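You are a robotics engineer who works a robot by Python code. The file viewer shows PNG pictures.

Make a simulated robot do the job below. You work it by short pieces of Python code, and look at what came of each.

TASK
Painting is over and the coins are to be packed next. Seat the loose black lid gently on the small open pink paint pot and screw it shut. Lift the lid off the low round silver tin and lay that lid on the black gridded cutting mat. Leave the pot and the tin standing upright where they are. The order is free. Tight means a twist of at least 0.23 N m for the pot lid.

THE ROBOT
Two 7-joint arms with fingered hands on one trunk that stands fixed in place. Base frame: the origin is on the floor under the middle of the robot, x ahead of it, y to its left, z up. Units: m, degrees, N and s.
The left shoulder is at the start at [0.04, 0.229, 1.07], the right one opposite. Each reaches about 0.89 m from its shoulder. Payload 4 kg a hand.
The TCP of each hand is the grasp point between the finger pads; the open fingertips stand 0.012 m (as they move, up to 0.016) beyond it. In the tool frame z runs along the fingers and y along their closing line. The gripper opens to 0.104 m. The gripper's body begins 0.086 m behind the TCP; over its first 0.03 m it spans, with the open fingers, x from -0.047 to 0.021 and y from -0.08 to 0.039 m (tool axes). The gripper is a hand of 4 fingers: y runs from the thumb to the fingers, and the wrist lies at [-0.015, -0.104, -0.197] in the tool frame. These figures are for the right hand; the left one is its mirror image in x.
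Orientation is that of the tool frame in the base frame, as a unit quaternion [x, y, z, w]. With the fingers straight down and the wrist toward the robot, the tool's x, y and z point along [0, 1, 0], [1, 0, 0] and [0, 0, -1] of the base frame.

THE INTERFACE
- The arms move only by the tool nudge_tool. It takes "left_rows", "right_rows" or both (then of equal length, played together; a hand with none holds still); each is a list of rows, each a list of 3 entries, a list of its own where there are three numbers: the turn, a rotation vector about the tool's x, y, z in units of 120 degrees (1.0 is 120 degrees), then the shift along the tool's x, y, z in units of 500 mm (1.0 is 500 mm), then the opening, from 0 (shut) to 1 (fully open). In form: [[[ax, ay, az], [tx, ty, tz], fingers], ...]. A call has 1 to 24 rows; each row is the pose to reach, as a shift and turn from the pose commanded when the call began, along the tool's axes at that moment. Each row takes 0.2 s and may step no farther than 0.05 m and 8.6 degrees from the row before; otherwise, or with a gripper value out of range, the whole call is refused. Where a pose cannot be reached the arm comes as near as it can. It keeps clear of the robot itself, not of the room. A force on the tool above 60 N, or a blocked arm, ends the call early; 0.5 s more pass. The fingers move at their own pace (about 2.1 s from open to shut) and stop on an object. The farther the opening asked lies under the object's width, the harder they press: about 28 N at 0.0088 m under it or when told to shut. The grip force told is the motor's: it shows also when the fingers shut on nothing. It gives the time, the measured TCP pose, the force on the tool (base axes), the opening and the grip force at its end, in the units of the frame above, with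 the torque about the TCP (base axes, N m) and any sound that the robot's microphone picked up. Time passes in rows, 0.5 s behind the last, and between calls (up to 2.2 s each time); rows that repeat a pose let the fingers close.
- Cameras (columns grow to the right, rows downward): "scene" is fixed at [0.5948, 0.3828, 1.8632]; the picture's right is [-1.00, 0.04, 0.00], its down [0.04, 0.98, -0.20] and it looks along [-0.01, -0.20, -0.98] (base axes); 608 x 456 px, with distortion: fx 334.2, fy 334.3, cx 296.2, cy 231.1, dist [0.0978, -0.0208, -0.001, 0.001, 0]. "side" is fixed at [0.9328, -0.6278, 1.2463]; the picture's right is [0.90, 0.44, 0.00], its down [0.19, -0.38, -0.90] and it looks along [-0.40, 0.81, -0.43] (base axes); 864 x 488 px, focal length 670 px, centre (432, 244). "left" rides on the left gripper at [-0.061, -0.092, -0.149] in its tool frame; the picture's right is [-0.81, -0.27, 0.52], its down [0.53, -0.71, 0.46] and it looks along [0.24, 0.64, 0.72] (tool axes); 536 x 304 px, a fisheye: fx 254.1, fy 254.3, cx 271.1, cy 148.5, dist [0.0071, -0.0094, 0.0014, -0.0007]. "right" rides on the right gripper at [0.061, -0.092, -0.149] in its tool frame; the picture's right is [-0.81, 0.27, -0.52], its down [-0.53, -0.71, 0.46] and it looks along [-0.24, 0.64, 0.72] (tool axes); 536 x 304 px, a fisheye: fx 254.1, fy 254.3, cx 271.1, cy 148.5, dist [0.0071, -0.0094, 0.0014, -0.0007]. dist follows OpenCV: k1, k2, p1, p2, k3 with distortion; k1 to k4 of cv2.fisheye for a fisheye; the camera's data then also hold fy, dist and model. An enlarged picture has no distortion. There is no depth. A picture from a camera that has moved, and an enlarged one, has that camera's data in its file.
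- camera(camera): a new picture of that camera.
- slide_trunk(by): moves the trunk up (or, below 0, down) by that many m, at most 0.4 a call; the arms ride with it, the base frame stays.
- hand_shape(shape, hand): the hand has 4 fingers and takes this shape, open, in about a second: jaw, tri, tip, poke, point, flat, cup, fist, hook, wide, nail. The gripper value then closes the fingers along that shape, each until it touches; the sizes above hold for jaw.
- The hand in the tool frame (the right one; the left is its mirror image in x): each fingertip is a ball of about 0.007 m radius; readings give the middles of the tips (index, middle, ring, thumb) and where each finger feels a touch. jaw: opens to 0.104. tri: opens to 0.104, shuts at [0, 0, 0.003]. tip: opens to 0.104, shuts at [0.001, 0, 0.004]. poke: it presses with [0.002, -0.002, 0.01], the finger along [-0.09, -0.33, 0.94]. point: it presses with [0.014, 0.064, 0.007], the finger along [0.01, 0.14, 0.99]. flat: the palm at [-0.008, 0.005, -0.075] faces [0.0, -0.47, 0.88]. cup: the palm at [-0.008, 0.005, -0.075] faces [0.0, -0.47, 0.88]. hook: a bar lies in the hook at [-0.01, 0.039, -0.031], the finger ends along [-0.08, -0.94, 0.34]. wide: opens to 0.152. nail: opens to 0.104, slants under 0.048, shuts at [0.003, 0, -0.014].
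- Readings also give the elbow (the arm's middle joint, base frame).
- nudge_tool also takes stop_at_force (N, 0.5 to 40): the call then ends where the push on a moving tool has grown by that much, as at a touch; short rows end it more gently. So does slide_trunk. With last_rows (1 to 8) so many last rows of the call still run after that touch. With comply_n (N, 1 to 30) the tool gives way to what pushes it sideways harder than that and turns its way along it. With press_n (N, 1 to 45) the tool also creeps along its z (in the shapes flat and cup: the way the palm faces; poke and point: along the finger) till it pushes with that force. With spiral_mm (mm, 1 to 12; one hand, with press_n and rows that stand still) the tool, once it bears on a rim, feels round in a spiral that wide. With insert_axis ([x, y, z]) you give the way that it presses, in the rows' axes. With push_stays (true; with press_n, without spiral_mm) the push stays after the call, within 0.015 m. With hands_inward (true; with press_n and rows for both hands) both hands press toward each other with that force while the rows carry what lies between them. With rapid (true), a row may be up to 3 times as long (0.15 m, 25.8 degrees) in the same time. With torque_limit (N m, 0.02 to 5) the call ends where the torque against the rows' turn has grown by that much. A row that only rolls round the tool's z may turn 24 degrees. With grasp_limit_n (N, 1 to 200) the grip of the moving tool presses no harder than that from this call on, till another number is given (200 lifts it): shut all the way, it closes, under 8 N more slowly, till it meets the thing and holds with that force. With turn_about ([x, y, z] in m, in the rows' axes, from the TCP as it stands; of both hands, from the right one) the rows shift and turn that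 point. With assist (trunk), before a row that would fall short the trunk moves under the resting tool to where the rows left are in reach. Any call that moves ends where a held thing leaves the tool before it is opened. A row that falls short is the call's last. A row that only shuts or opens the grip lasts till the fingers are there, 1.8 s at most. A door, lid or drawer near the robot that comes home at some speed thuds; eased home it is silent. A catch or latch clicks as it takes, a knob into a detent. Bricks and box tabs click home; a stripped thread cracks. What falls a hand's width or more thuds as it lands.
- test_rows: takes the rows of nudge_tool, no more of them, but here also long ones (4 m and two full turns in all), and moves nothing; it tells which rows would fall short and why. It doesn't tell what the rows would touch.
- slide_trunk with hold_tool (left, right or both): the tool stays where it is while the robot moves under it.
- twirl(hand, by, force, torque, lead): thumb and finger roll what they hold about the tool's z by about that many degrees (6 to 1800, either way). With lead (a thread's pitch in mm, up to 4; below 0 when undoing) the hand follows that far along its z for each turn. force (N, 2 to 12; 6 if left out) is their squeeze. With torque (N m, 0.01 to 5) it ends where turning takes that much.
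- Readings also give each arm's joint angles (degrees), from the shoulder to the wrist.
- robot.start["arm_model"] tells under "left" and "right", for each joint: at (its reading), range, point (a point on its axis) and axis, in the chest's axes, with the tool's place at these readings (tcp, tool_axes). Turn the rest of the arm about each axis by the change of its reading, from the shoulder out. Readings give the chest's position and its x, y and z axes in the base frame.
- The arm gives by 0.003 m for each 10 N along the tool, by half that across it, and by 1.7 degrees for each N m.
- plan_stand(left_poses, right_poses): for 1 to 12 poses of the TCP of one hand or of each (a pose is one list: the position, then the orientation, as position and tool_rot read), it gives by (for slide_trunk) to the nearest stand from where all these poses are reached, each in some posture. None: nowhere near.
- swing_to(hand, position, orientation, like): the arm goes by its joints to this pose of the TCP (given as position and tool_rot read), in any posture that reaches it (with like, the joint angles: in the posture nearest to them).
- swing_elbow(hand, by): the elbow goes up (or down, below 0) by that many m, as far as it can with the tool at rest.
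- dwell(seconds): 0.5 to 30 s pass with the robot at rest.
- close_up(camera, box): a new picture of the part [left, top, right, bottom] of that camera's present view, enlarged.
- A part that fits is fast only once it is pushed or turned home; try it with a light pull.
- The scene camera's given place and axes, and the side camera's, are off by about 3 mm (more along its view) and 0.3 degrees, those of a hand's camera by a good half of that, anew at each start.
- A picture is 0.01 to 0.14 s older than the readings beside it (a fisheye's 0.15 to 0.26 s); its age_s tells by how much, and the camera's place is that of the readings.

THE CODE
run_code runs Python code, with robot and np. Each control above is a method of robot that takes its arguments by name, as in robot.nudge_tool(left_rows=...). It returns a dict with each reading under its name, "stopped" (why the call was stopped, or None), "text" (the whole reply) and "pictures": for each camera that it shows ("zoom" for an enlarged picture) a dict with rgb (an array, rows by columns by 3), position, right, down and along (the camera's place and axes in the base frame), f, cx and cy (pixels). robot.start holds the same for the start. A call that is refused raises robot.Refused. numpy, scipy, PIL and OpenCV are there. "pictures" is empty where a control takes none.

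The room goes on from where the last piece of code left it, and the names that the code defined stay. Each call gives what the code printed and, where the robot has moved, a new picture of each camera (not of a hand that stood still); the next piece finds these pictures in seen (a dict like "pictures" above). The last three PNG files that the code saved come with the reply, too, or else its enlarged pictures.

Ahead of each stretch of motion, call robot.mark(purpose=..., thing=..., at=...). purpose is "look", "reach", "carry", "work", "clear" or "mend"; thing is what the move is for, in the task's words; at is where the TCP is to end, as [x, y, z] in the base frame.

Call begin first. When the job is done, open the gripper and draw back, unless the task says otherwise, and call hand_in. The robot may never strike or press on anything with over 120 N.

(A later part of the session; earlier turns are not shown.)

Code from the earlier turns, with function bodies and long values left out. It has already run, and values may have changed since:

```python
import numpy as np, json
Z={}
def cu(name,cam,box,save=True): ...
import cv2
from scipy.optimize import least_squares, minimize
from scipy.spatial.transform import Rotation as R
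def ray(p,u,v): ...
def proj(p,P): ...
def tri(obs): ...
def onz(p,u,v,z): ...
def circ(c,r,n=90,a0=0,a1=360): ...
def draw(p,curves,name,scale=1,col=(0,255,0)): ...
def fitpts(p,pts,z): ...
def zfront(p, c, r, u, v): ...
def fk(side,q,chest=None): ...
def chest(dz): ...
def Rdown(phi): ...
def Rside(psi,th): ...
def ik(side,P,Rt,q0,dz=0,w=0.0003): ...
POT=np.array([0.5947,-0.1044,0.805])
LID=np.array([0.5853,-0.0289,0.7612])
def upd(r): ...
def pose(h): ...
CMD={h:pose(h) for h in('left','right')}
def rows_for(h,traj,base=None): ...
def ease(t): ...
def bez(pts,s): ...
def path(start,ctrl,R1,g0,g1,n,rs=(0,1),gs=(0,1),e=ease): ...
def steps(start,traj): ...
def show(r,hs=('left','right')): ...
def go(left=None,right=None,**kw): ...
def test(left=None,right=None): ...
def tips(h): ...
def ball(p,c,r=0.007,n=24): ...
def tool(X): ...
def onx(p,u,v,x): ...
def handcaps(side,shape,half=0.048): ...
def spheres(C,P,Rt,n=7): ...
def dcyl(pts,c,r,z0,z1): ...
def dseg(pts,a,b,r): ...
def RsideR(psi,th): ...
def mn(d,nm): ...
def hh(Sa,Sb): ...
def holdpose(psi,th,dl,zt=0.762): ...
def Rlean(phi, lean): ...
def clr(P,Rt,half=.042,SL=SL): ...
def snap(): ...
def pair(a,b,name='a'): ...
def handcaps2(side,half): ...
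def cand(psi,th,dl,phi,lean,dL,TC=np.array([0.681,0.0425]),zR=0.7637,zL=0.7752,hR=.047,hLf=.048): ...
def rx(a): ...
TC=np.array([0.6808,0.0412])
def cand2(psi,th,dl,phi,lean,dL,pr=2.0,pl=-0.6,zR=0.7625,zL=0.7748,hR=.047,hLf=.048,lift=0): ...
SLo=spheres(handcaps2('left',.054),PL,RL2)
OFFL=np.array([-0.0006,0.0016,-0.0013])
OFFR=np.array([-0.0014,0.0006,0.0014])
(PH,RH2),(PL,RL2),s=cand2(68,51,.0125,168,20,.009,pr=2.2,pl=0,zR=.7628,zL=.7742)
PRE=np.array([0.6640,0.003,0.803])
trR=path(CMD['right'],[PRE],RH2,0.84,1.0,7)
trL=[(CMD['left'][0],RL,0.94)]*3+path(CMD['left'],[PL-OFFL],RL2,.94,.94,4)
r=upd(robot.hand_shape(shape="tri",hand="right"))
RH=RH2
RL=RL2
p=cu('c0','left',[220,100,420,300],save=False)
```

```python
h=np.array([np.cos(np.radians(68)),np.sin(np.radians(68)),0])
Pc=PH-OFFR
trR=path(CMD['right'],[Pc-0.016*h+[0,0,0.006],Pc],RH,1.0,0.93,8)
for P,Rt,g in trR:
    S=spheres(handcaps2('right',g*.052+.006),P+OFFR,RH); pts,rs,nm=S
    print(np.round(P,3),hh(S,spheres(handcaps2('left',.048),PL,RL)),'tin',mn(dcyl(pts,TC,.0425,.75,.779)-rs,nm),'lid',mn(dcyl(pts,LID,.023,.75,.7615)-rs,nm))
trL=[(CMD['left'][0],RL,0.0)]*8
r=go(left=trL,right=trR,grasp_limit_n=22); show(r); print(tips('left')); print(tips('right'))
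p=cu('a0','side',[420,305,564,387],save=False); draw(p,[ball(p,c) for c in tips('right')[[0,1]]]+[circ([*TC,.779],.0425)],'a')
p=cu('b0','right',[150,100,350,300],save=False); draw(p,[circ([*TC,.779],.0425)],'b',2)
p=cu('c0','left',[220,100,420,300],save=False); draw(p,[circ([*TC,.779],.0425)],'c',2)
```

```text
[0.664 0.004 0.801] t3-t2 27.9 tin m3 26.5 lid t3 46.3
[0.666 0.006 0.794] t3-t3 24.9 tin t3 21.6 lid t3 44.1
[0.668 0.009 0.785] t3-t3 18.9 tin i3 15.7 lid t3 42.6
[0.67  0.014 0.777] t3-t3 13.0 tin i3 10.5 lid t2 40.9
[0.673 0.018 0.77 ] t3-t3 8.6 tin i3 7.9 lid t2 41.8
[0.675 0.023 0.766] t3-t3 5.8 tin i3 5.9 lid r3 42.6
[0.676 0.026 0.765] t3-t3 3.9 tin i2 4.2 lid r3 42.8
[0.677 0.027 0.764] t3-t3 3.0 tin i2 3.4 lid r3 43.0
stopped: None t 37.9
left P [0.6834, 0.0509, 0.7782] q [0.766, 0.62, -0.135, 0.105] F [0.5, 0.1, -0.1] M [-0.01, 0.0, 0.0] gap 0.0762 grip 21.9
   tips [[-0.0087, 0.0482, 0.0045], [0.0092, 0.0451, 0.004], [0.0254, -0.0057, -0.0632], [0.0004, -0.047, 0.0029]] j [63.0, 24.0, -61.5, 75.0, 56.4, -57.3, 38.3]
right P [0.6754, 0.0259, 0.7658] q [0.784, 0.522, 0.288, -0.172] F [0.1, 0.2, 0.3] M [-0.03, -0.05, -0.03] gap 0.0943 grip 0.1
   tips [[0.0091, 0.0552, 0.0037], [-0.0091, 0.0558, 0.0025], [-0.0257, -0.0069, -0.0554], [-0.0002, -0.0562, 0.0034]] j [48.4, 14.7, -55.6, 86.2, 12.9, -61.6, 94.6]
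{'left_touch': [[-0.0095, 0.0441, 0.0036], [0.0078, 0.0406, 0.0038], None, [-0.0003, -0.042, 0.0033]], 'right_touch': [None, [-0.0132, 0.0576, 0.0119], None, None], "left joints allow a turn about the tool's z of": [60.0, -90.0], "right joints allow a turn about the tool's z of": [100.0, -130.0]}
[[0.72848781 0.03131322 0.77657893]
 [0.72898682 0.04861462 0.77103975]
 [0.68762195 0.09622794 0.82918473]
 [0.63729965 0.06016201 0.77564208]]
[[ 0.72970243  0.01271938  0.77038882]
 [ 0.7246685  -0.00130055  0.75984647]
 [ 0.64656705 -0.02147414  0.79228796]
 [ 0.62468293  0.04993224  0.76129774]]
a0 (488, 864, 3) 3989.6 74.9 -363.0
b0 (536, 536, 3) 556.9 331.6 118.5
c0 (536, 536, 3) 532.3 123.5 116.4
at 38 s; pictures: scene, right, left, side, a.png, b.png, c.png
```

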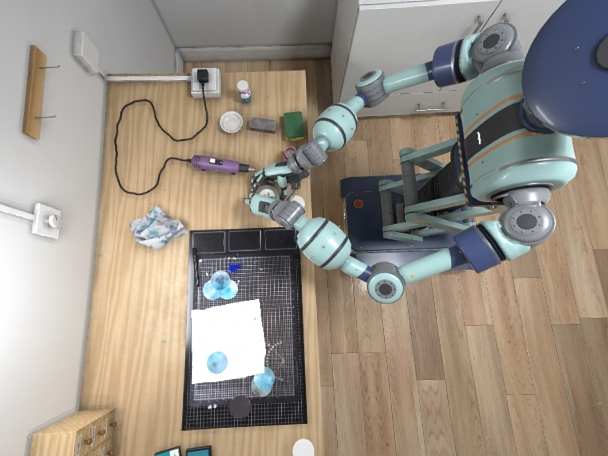

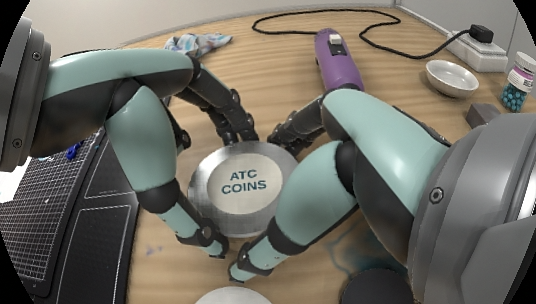

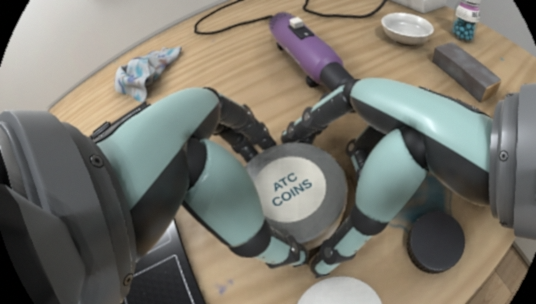

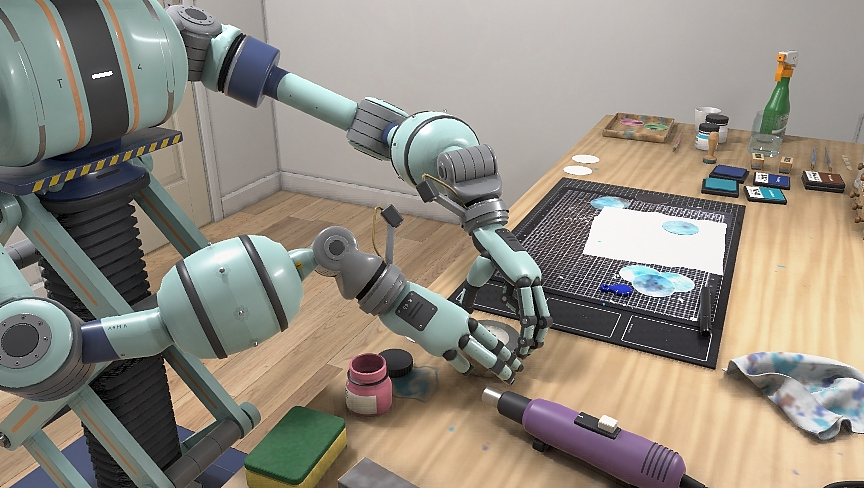

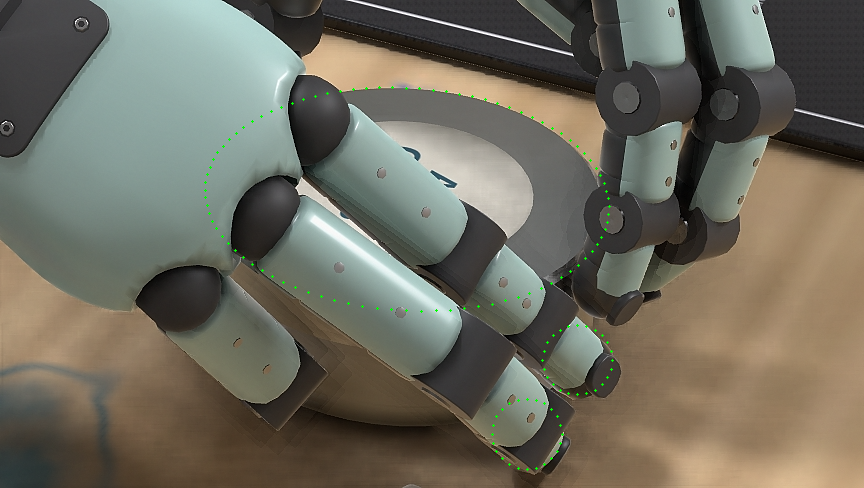

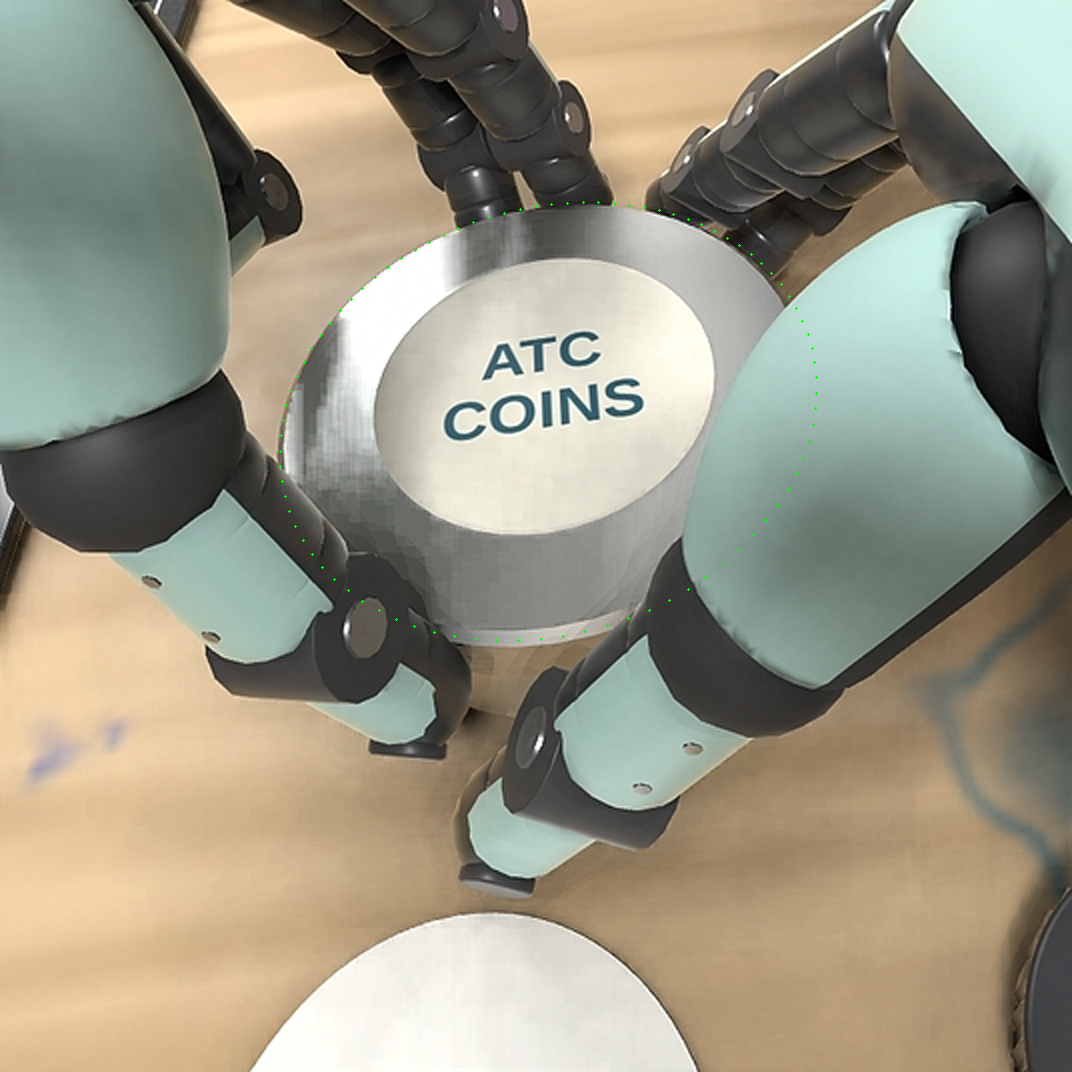

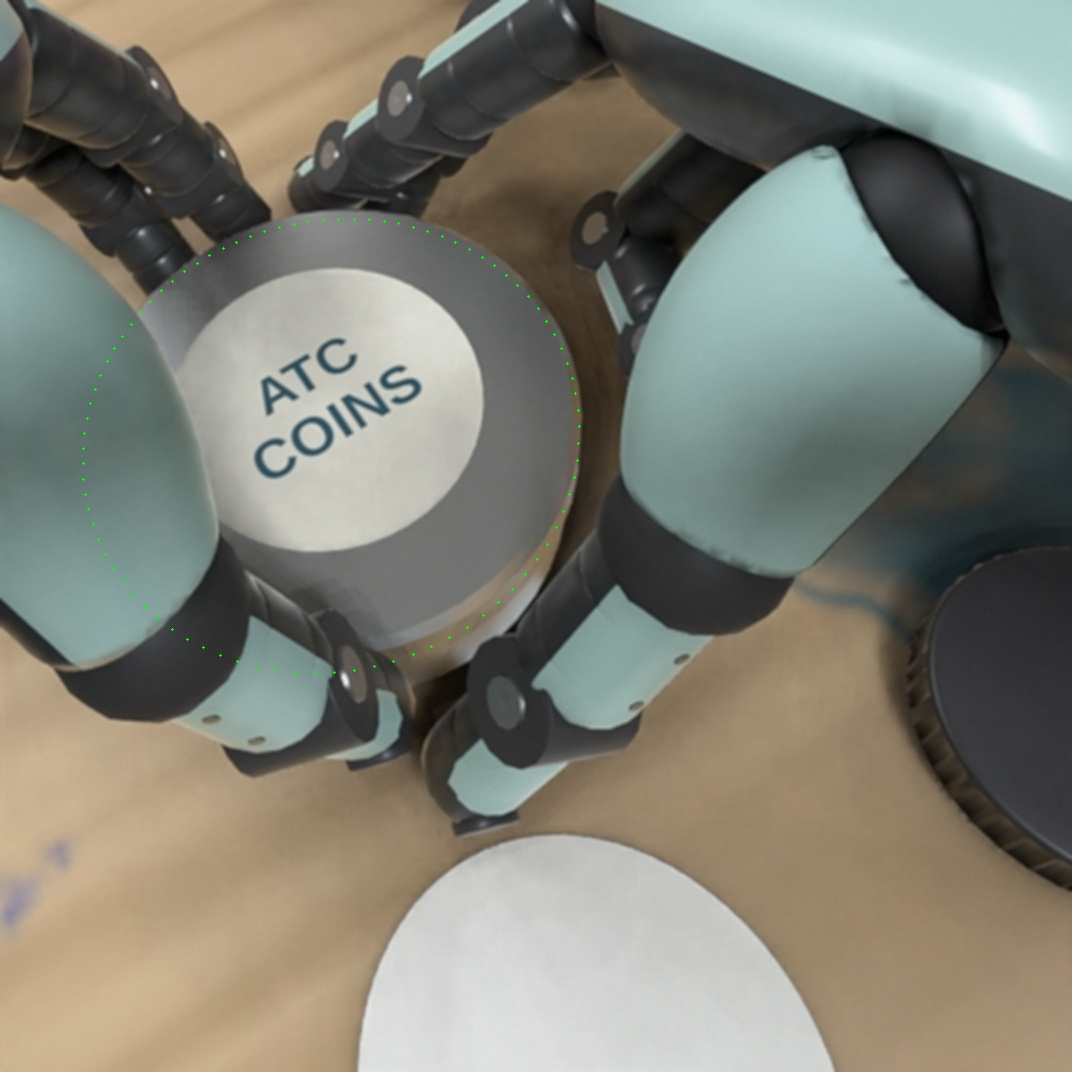

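```python
(PH2,RH2),_,s=cand2(68,53,.012,168,20,.009,pr=2.2,pl=0,zR=.7635,zL=.7742); print(s)
Pc=PH2-OFFR
s0=snap()
r=go(right=[(Pc,RH2,0.93),(Pc,RH2,0.0)],grasp_limit_n=24); show(r); RH=RH2
ok=r['right_finger_gap']>0.068 and r['right_finger_force']>15 and r.get('right_touch',[None]*4)[3] is not None
if ok:
    robot.mark(purpose="work",thing="lid of the silver tin",at=[0.683,0.051,0.790])
    L0=CMD['left'][0].copy()
    r=go(left=[(L0+[0,0,d],RL,0) for d in (0.0015,0.003,0.005,0.007,0.008)]); show(r)
s1=snap(); pair(s0,s1)
```

```text
i-i 2.4 t-t 1.5 cam 7.9 all t3-t3 1.5 | pot p2 35.7 | gun m1 32.2 | tin r2 9.4 Rz [0.7708, 0.7591, 0.7633] Lz [0.7777, 0.7707, 0.7756]
stopped: None t 39.1
left P [0.6835, 0.0509, 0.7783] q [0.766, 0.62, -0.135, 0.105] F [0.5, 0.1, 0.0] M [0.05, -0.03, 0.01] gap 0.0762 grip 21.9
   tips [[-0.0087, 0.0482, 0.0045], [0.0081, 0.0451, 0.0047], [0.0251, -0.0055, -0.0659], [0.0004, -0.047, 0.0029]] j [63.1, 24.0, -61.5, 75.0, 56.4, -57.3, 38.3]
right P [0.675, 0.0267, 0.767] q [0.789, 0.525, 0.275, -0.161] F [0.2, 0.4, -1.1] M [0.01, -0.04, 0.02] gap 0.0754 grip 20.7
   tips [[0.0086, 0.0513, 0.0047], [-0.0088, 0.0422, 0.005], [-0.0257, -0.0069, -0.0554], [0.0002, -0.0466, 0.0017]] j [49.5, 14.0, -56.3, 85.6, 13.0, -63.6, 93.7]
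{'left_touch': [[-0.0098, 0.0445, 0.0045], [0.0083, 0.0404, 0.0049], None, [-0.0019, -0.0425, 0.0026]], 'right_touch': [[0.0088, 0.0442, 0.0003], [-0.009, 0.0396, 0.006], None, [0.0031, -0.04, 0.0003]], "right joints allow a turn about the tool's z of": [100.0, -120.0]}
stopped: None t 40.5
left P [0.684, 0.0522, 0.784] q [0.765, 0.621, -0.135, 0.103] F [1.3, -0.9, -3.4] M [0.1, 0.07, 0.05] gap 0.0765 grip 21.6
   tips [[-0.0087, 0.0482, 0.0045], [0.009, 0.0451, 0.0043], [0.0251, -0.0055, -0.0659], [0.0001, -0.0457, 0.0035]] j [63.6, 24.1, -61.3, 75.3, 56.6, -58.2, 38.5]
right P [0.6742, 0.0283, 0.7671] q [0.788, 0.526, 0.278, -0.161] F [-2.0, 0.1, 2.9] M [-0.01, -0.11, -0.01] gap 0.0695 grip 23.8
   tips [[0.0099, 0.0484, 0.0037], [-0.0087, 0.04, 0.0027], [-0.024, -0.0052, -0.0647], [0.0001, -0.0426, 0.0024]] j [49.5, 14.1, -56.2, 85.9, 12.9, -63.6, 93.8]
{'left_touch': [[-0.0096, 0.0446, 0.0046], [0.0069, 0.041, 0.003], None, [-0.0007, -0.0414, 0.0036]], 'right_touch': [[0.0094, 0.0437, 0.0005], [-0.0067, 0.0367, 0.0039], None, [0.0024, -0.0378, 0.002]], "left joints allow a turn about the tool's z of": [60.0, -90.0], 'heard': 'pop'}
at 40 s; pictures: scene, right, left, side, a.png
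```

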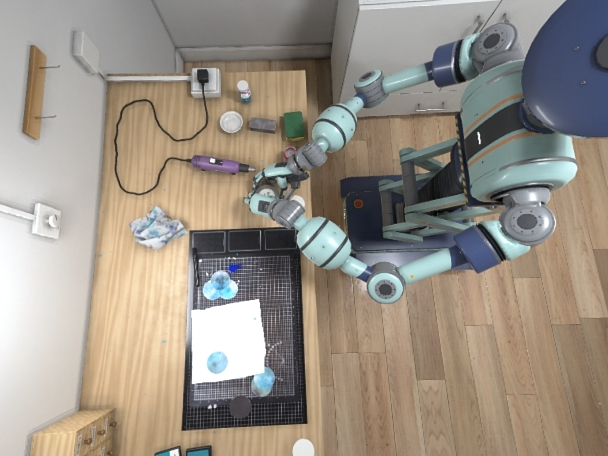

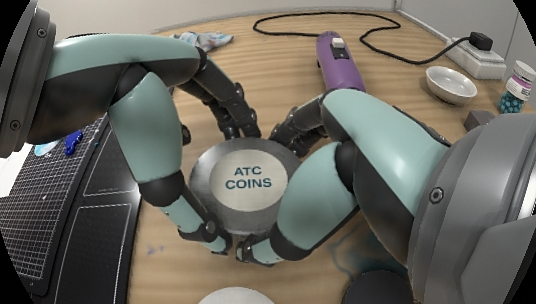

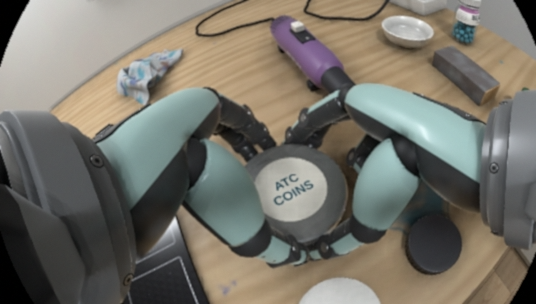

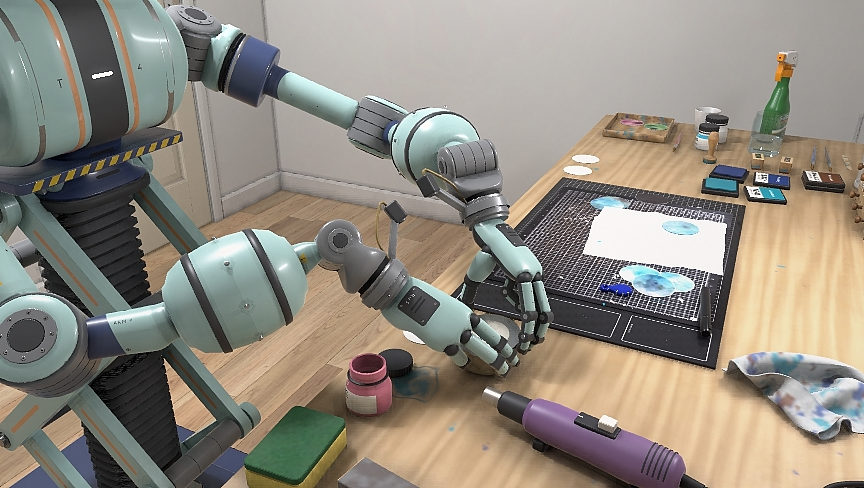

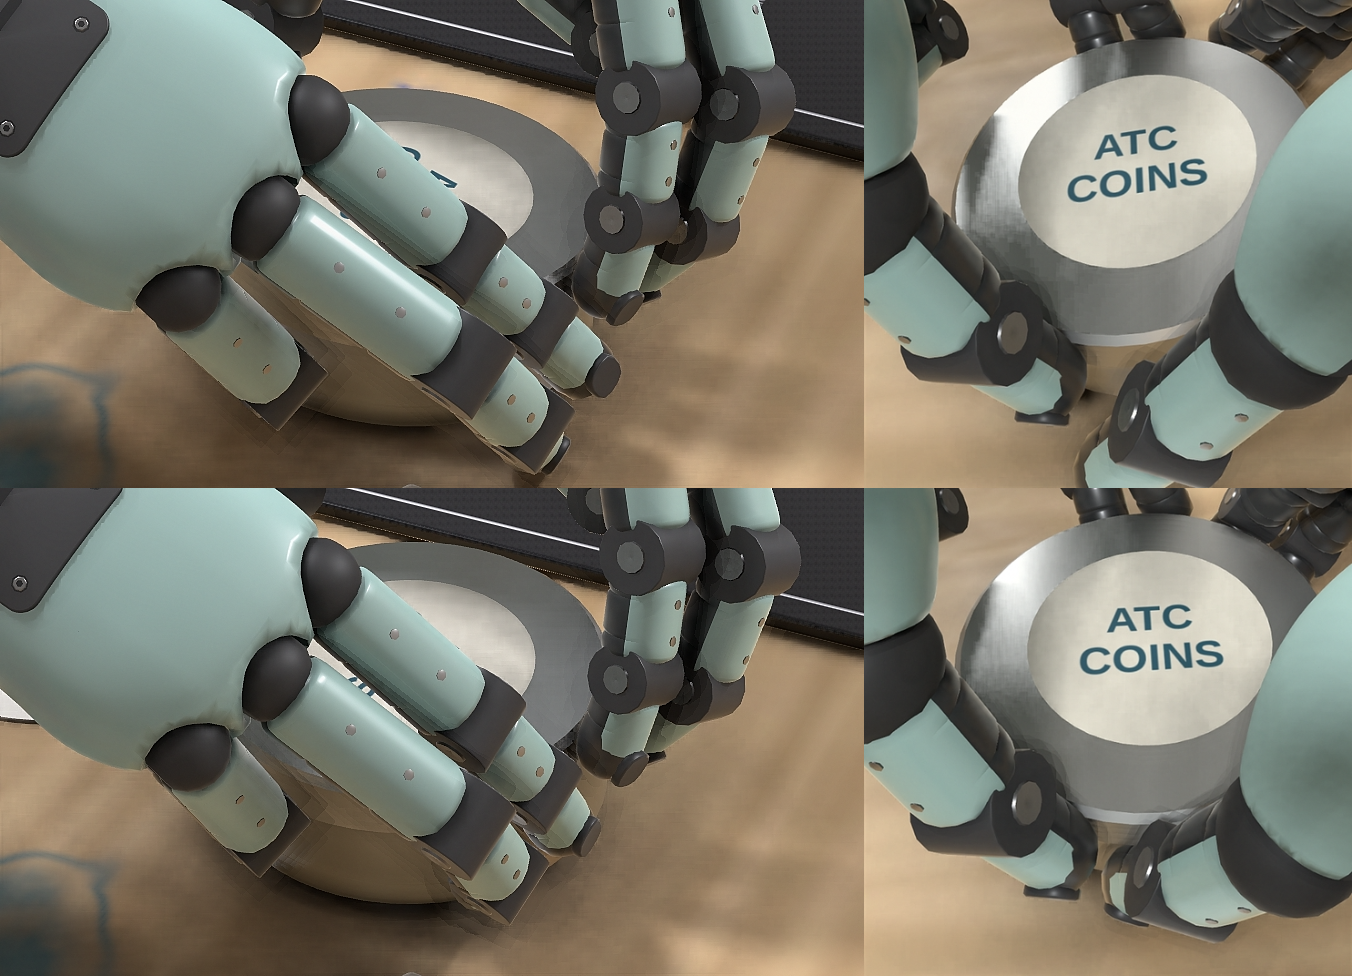

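```python
p=cu('a0','side',[440,320,540,385],save=True)
p=cu('b0','right',[180,170,290,280],save=False); draw(p,[],'b',2)
p=cu('c0','left',[260,130,380,260],save=False); draw(p,[],'c',2)
```

```text
a0 (488, 864, 3) 5033.0 -3.4 -570.6
b0 (536, 536, 3) 1046.6 441.8 -88.9
c0 (536, 536, 3) 924.9 62.4 71.6
at 40 s; pictures: a0.png, b.png, c.png
```

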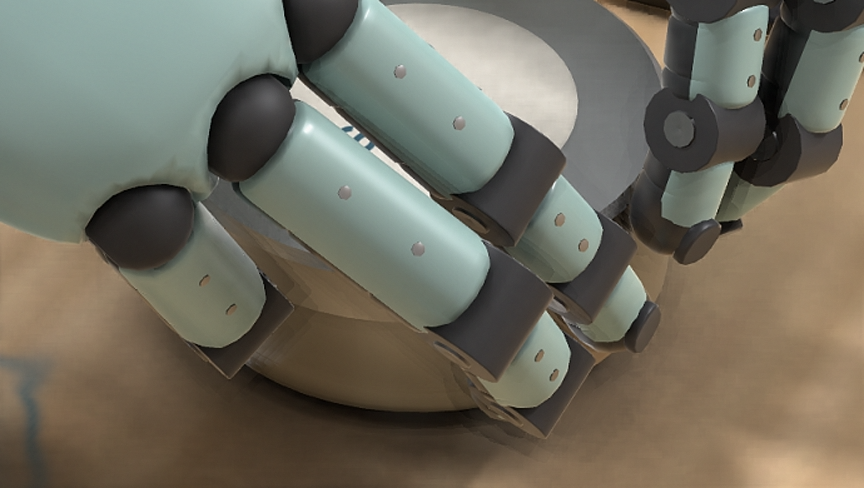

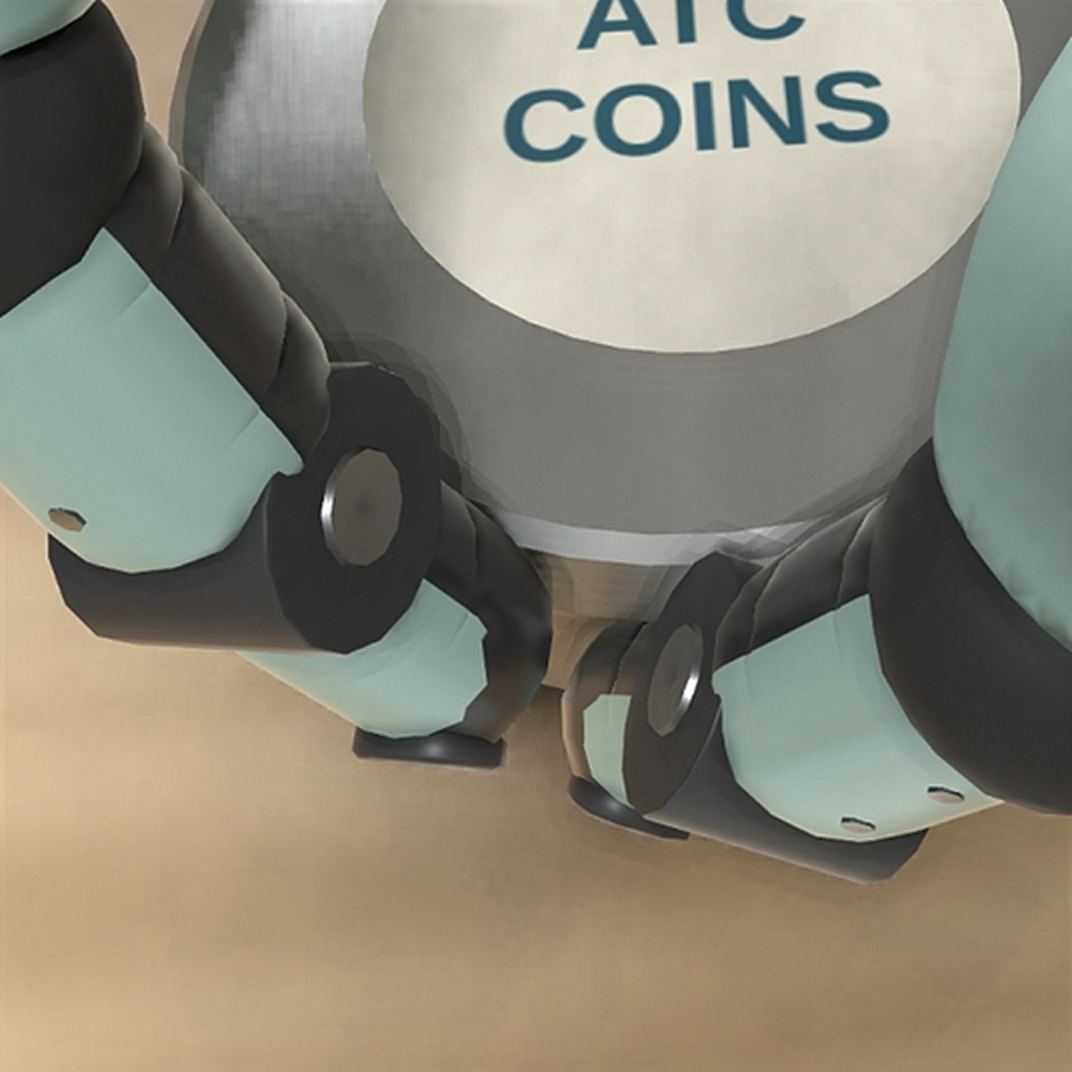

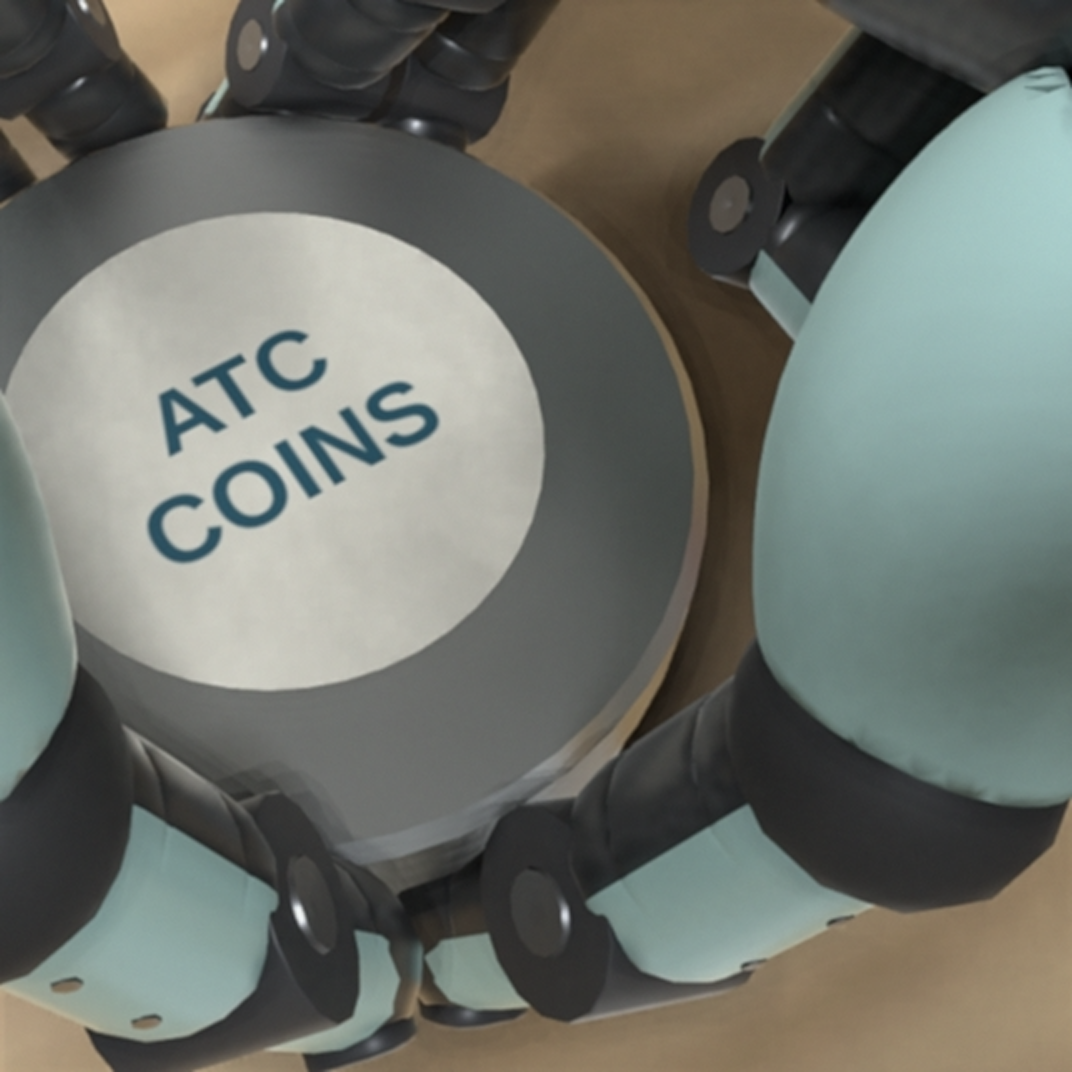

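```python
r=go(right=[(CMD['right'][0],RH,0.0)],grasp_limit_n=9); show(r)
r=go(left=[(L0+[0,0,d],RL,0) for d in (0.010,0.0125,0.015,0.017,0.018)]); show(r)
s2=snap(); pair(s1,s2)
```

```text
stopped: None t 41.1
left P [0.6831, 0.0514, 0.7849] q [0.766, 0.62, -0.135, 0.108] F [2.0, -0.4, -3.8] M [0.08, 0.12, -0.02] gap 0.0764 grip 22.8
   tips [[-0.0087, 0.0482, 0.0045], [0.009, 0.0451, 0.0043], [0.0251, -0.0055, -0.0659], [0.0001, -0.0457, 0.0035]] j [63.5, 24.2, -61.1, 75.5, 56.6, -57.9, 38.6]
right P [0.6738, 0.0283, 0.7674] q [0.787, 0.526, 0.278, -0.16] F [-1.6, -0.1, 3.6] M [-0.05, -0.18, 0.06] gap 0.0696 grip 10.6
   tips [[0.0087, 0.0494, 0.0032], [-0.0088, 0.0421, 0.0044], [-0.0251, -0.004, -0.0662], [0.0001, -0.0426, 0.0024]] j [49.4, 14.1, -56.2, 86.0, 12.8, -63.6, 93.8]
{'left_mean force': [1.46, -0.09, -3.46], 'left_touch': [[-0.0098, 0.0438, 0.0039], [0.0067, 0.0414, 0.0026], None, [-0.0009, -0.0417, 0.0037]], 'right_mean force': [-1.85, 0.04, 3.7], 'right_touch': [[0.0096, 0.0455, -0.0002], [-0.008, 0.0371, 0.0041], None, [0.0019, -0.0364, 0.0019]], "right joints allow a turn about the tool's z of": [100.0, -120.0]}
stopped: None t 42.4
left P [0.6827, 0.05, 0.7951] q [0.766, 0.62, -0.135, 0.108] F [1.0, 0.6, -4.1] M [0.1, 0.01, 0.06] gap 0.0722 grip 21.9
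   tips [[-0.0097, 0.0492, 0.0038], [0.01, 0.0428, 0.0041], [0.0243, -0.0047, -0.0654], [0.0, -0.0449, 0.0029]] j [64.1, 24.4, -60.8, 76.4, 56.7, -59.0, 39.1]
right P [0.6757, 0.0277, 0.769] q [0.788, 0.525, 0.277, -0.16] F [0.3, 0.1, 4.1] M [-0.01, -0.03, 0.0] gap 0.069 grip 9.2
   tips [[0.0086, 0.0487, 0.0044], [-0.0089, 0.04, 0.0043], [-0.0251, -0.004, -0.0662], [0.0008, -0.0407, 0.0029]] j [49.5, 14.1, -56.2, 86.0, 12.9, -63.7, 93.8]
{'left_touch': [[-0.0095, 0.0451, 0.004], [0.0079, 0.04, 0.0022], None, [-0.0005, -0.0417, 0.0029]], 'right_touch': [[0.0094, 0.0445, -0.0141], [-0.0068, 0.0355, 0.0051], None, [0.0037, -0.0361, 0.0028]], "left joints allow a turn about the tool's z of": [60.0, -90.0]}
at 42 s; pictures: scene, left, side, a.png
```

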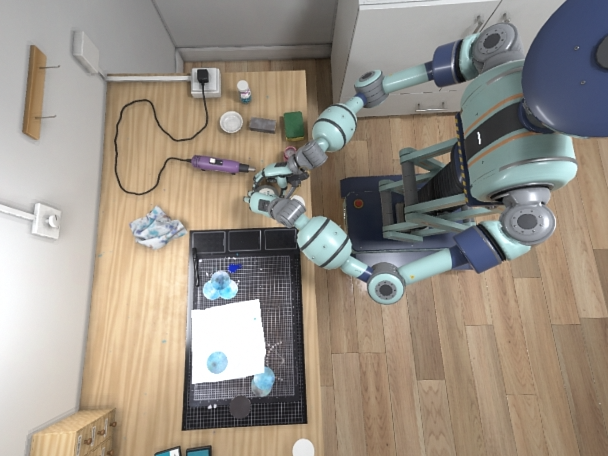

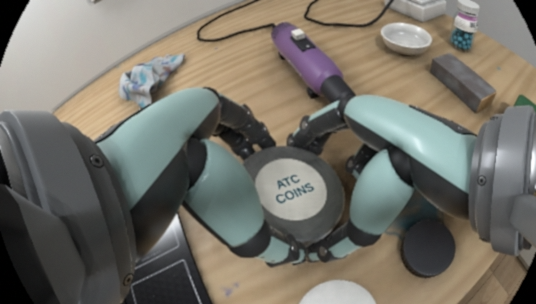

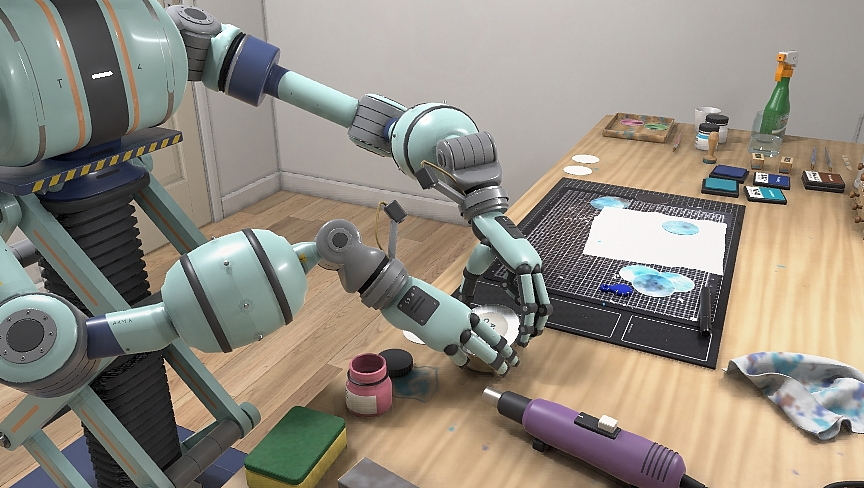

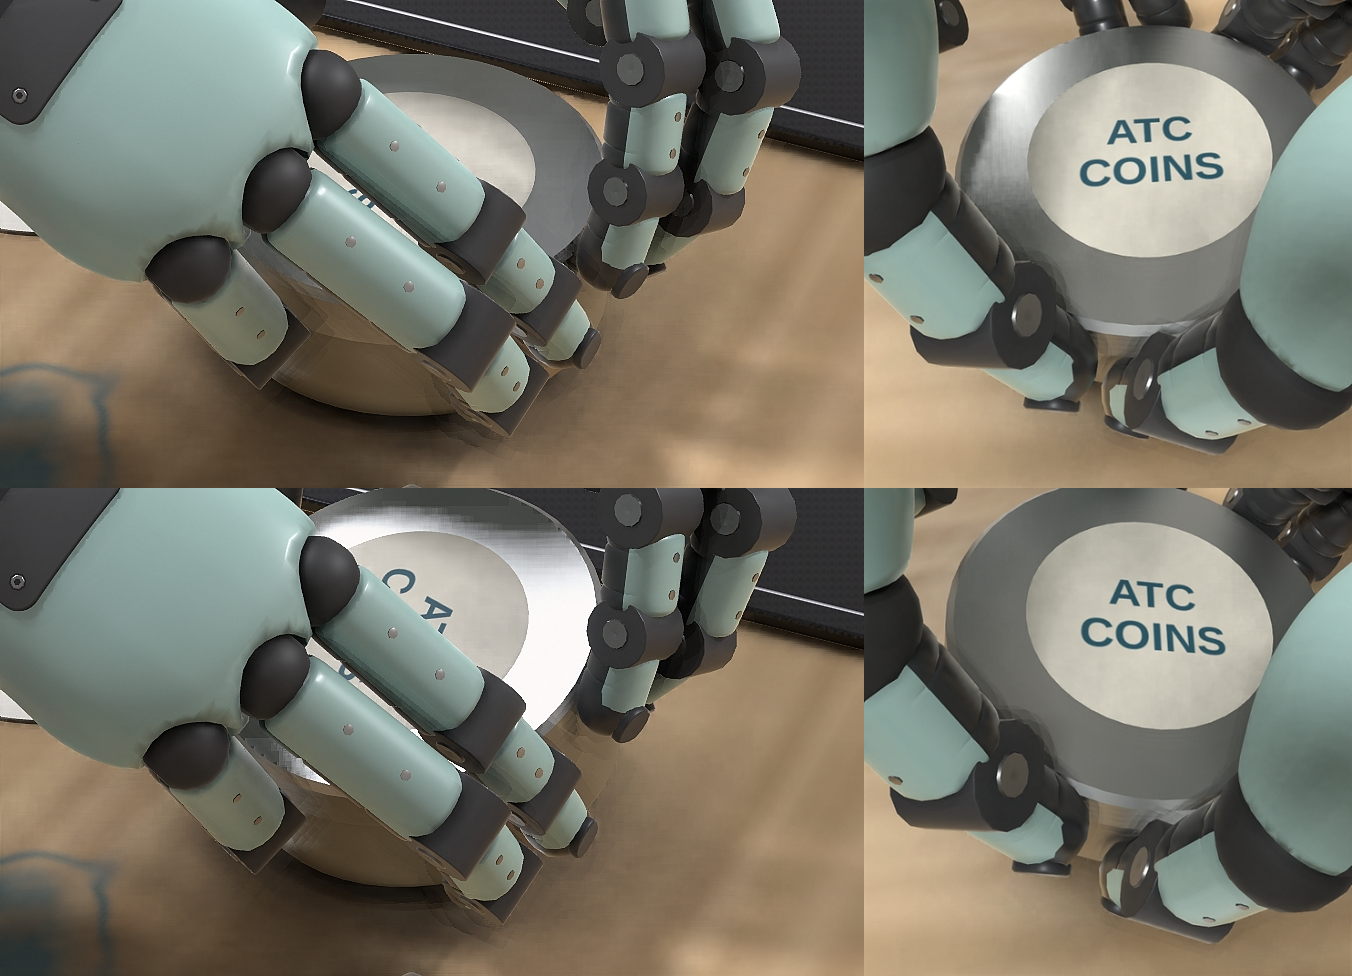

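```python
p=cu('a0','side',[440,290,560,390],save=True)
p=cu('b0','right',[170,115,320,280],save=False); draw(p,[],'b',2)
p=cu('c0','left',[235,120,375,275],save=False); draw(p,[],'c',2)
```

```text
a0 (488, 864, 3) 3271.5 100.2 -224.5
b0 (536, 536, 3) 720.5 358.1 100.6
c0 (536, 536, 3) 768.5 145.0 91.3
at 42 s; pictures: a0.png, b.png, c.png
```

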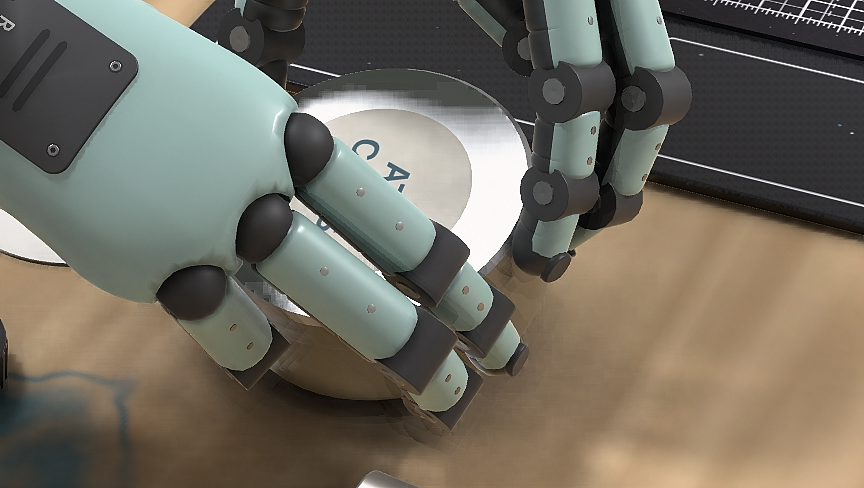

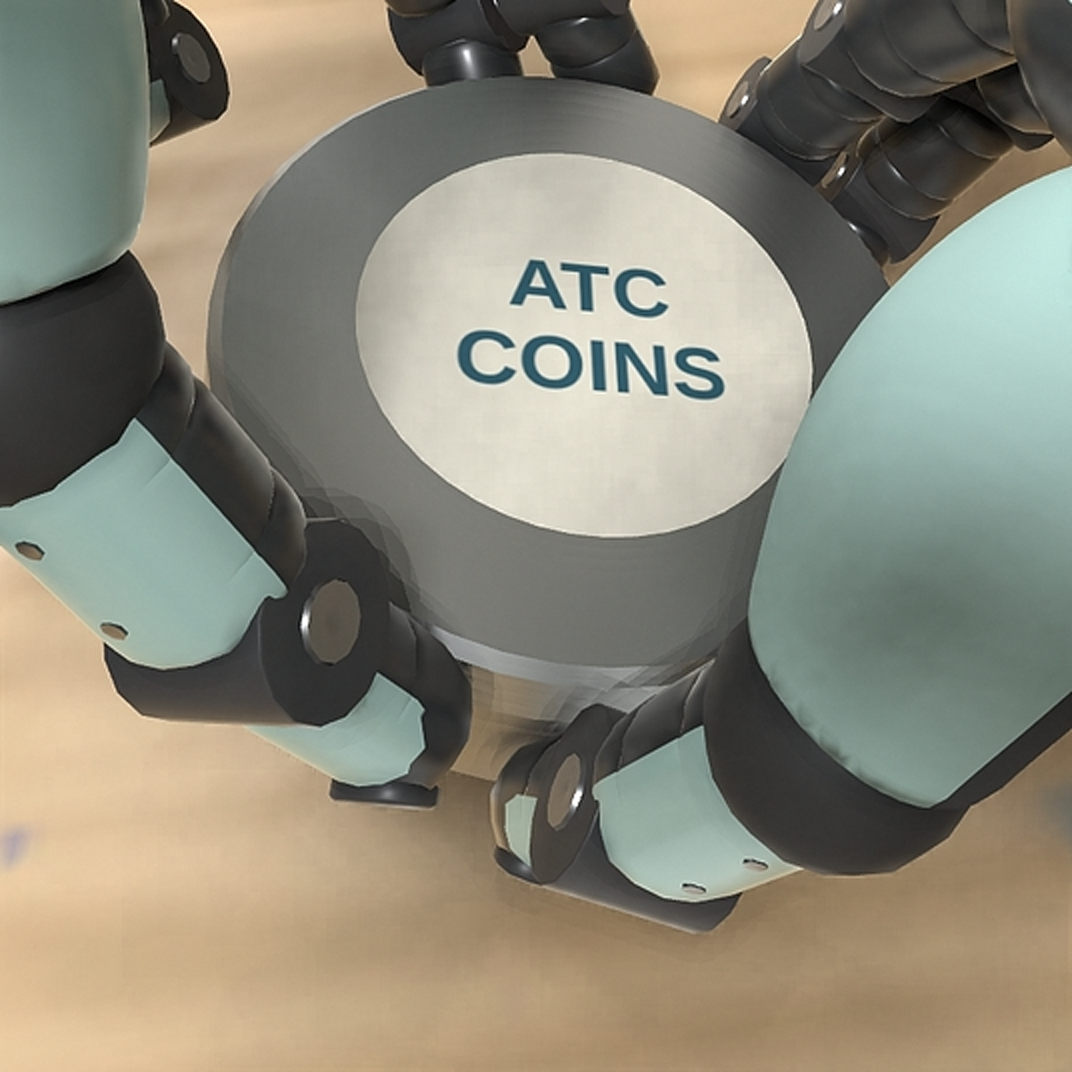

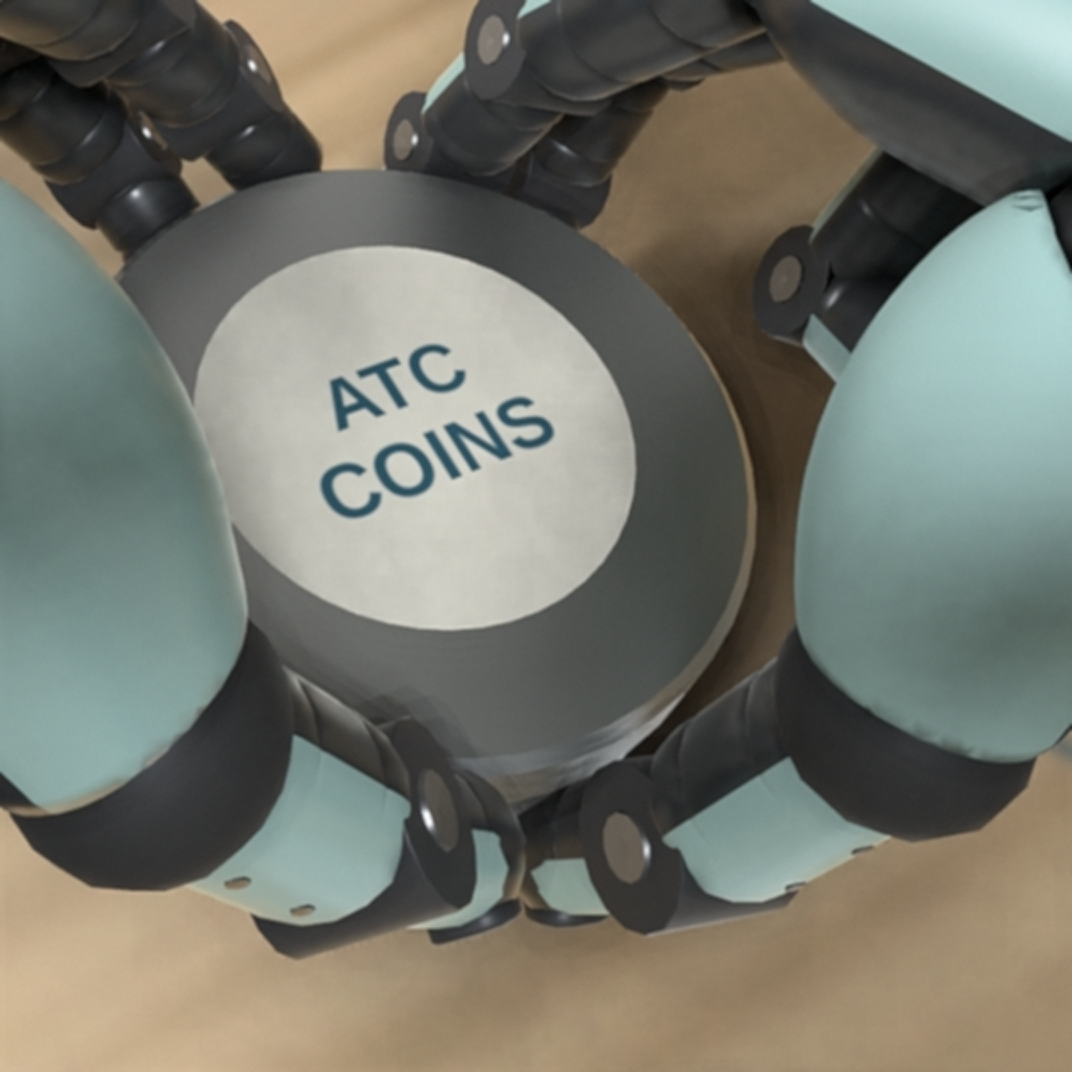

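```python
p=cu('d0','scene',[230,160,310,220],save=False); draw(p,[circ([*TC,.75],.041)],'d',2)
```

```text
d0 (454, 608, 3) 2546.4 502.5 538.6
at 42 s; pictures: d.png
```

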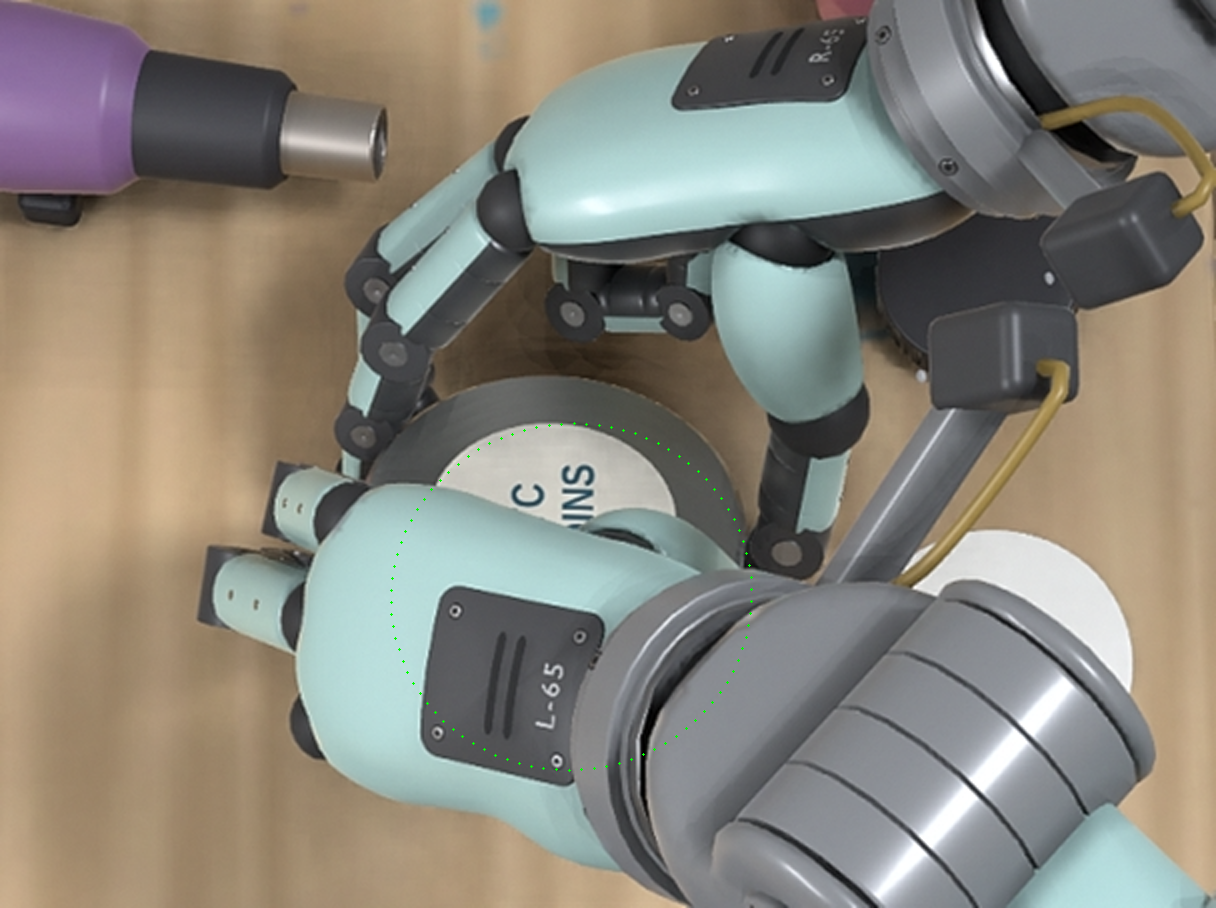

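```python
def label_pts(p,seed,thr=25):
    g=cv2.cvtColor(p['rgb'],cv2.COLOR_RGB2GRAY); v=g[seed[1],seed[0]]
    m=(g>v-thr).astype(np.uint8); n,lab=cv2.connectedComponents(m); m=(lab==lab[seed[1],seed[0]]).astype(np.uint8)
    c=max(cv2.findContours(m,cv2.RETR_EXTERNAL,cv2.CHAIN_APPROX_NONE)[0],key=len)[:,0,:].astype(float); return c[::6]
def circ3(c,n,r,k=72):
    n=n/np.linalg.norm(n); a=np.cross(n,[0,1,0]); a/=np.linalg.norm(a); b=np.cross(n,a); t=np.linspace(0,2*np.pi,k,endpoint=False)
    return c+r*(np.outer(np.cos(t),a)+np.outer(np.sin(t),b))
def fit3(obs,r,x0):
    rays=[(np.array(p['position']),np.array([ray(p,u,v)[1] for u,v in pts])) for p,pts in obs]
    def f(q):
        n=np.array([q[3],q[4],1]); n/=np.linalg.norm(n); out=[]
        for o,D in rays:
            t=((q[:3]-o)@n)/(D@n); X=o+D*t[:,None]; out.append(np.linalg.norm(X-q[:3],axis=1)-r)
        return np.concatenate(out)*1000
    s=least_squares(f,x0,loss='soft_l1',f_scale=0.2,x_scale=[1e-3]*3+[.02]*2); n=np.array([s.x[3],s.x[4],1]); return s.x[:3],n/np.linalg.norm(n),np.abs(s.fun).mean()
pb=label_pts(Z['b0'],(300,230),45); pc_=label_pts(Z['c0'],(220,280),45)
for obs in ([(Z['b0'],pb)],[(Z['c0'],pc_)],[(Z['b0'],pb),(Z['c0'],pc_)]):
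    c,n,e=fit3(obs,0.0270,[.68,.04,.79,-.1,-.3]); print(np.round(c,4),np.round(n,3),'tilt',np.degrees(np.arccos(n[2])).round(1),e)
c,n,e=fit3([(Z['b0'],pb)],0.0270,[.68,.04,.79,-.1,-.3])
cur=[circ3(c-0.001*n,n,.0425),circ3(c-0.010*n,n,.0425),circ3(c-0.029*n,n,.040)]
print('lowest body point',cur[2][:,2].min())
draw(Z['a0'],cur,'a',1); draw(Z['b0'],cur,'b',2)
```

```text
[0.6814 0.0379 0.7914] [-0.116 -0.329  0.937] tilt 20.4 0.3033922169024137
[0.6849 0.0354 0.7923] [-0.133 -0.348  0.928] tilt 21.9 0.3781940164242438
[0.6845 0.0366 0.7892] [-0.252 -0.251  0.934] tilt 20.9 1.5681010944117113
lowest body point 0.7503141925325011
at 42 s; pictures: a.png, b.png
```

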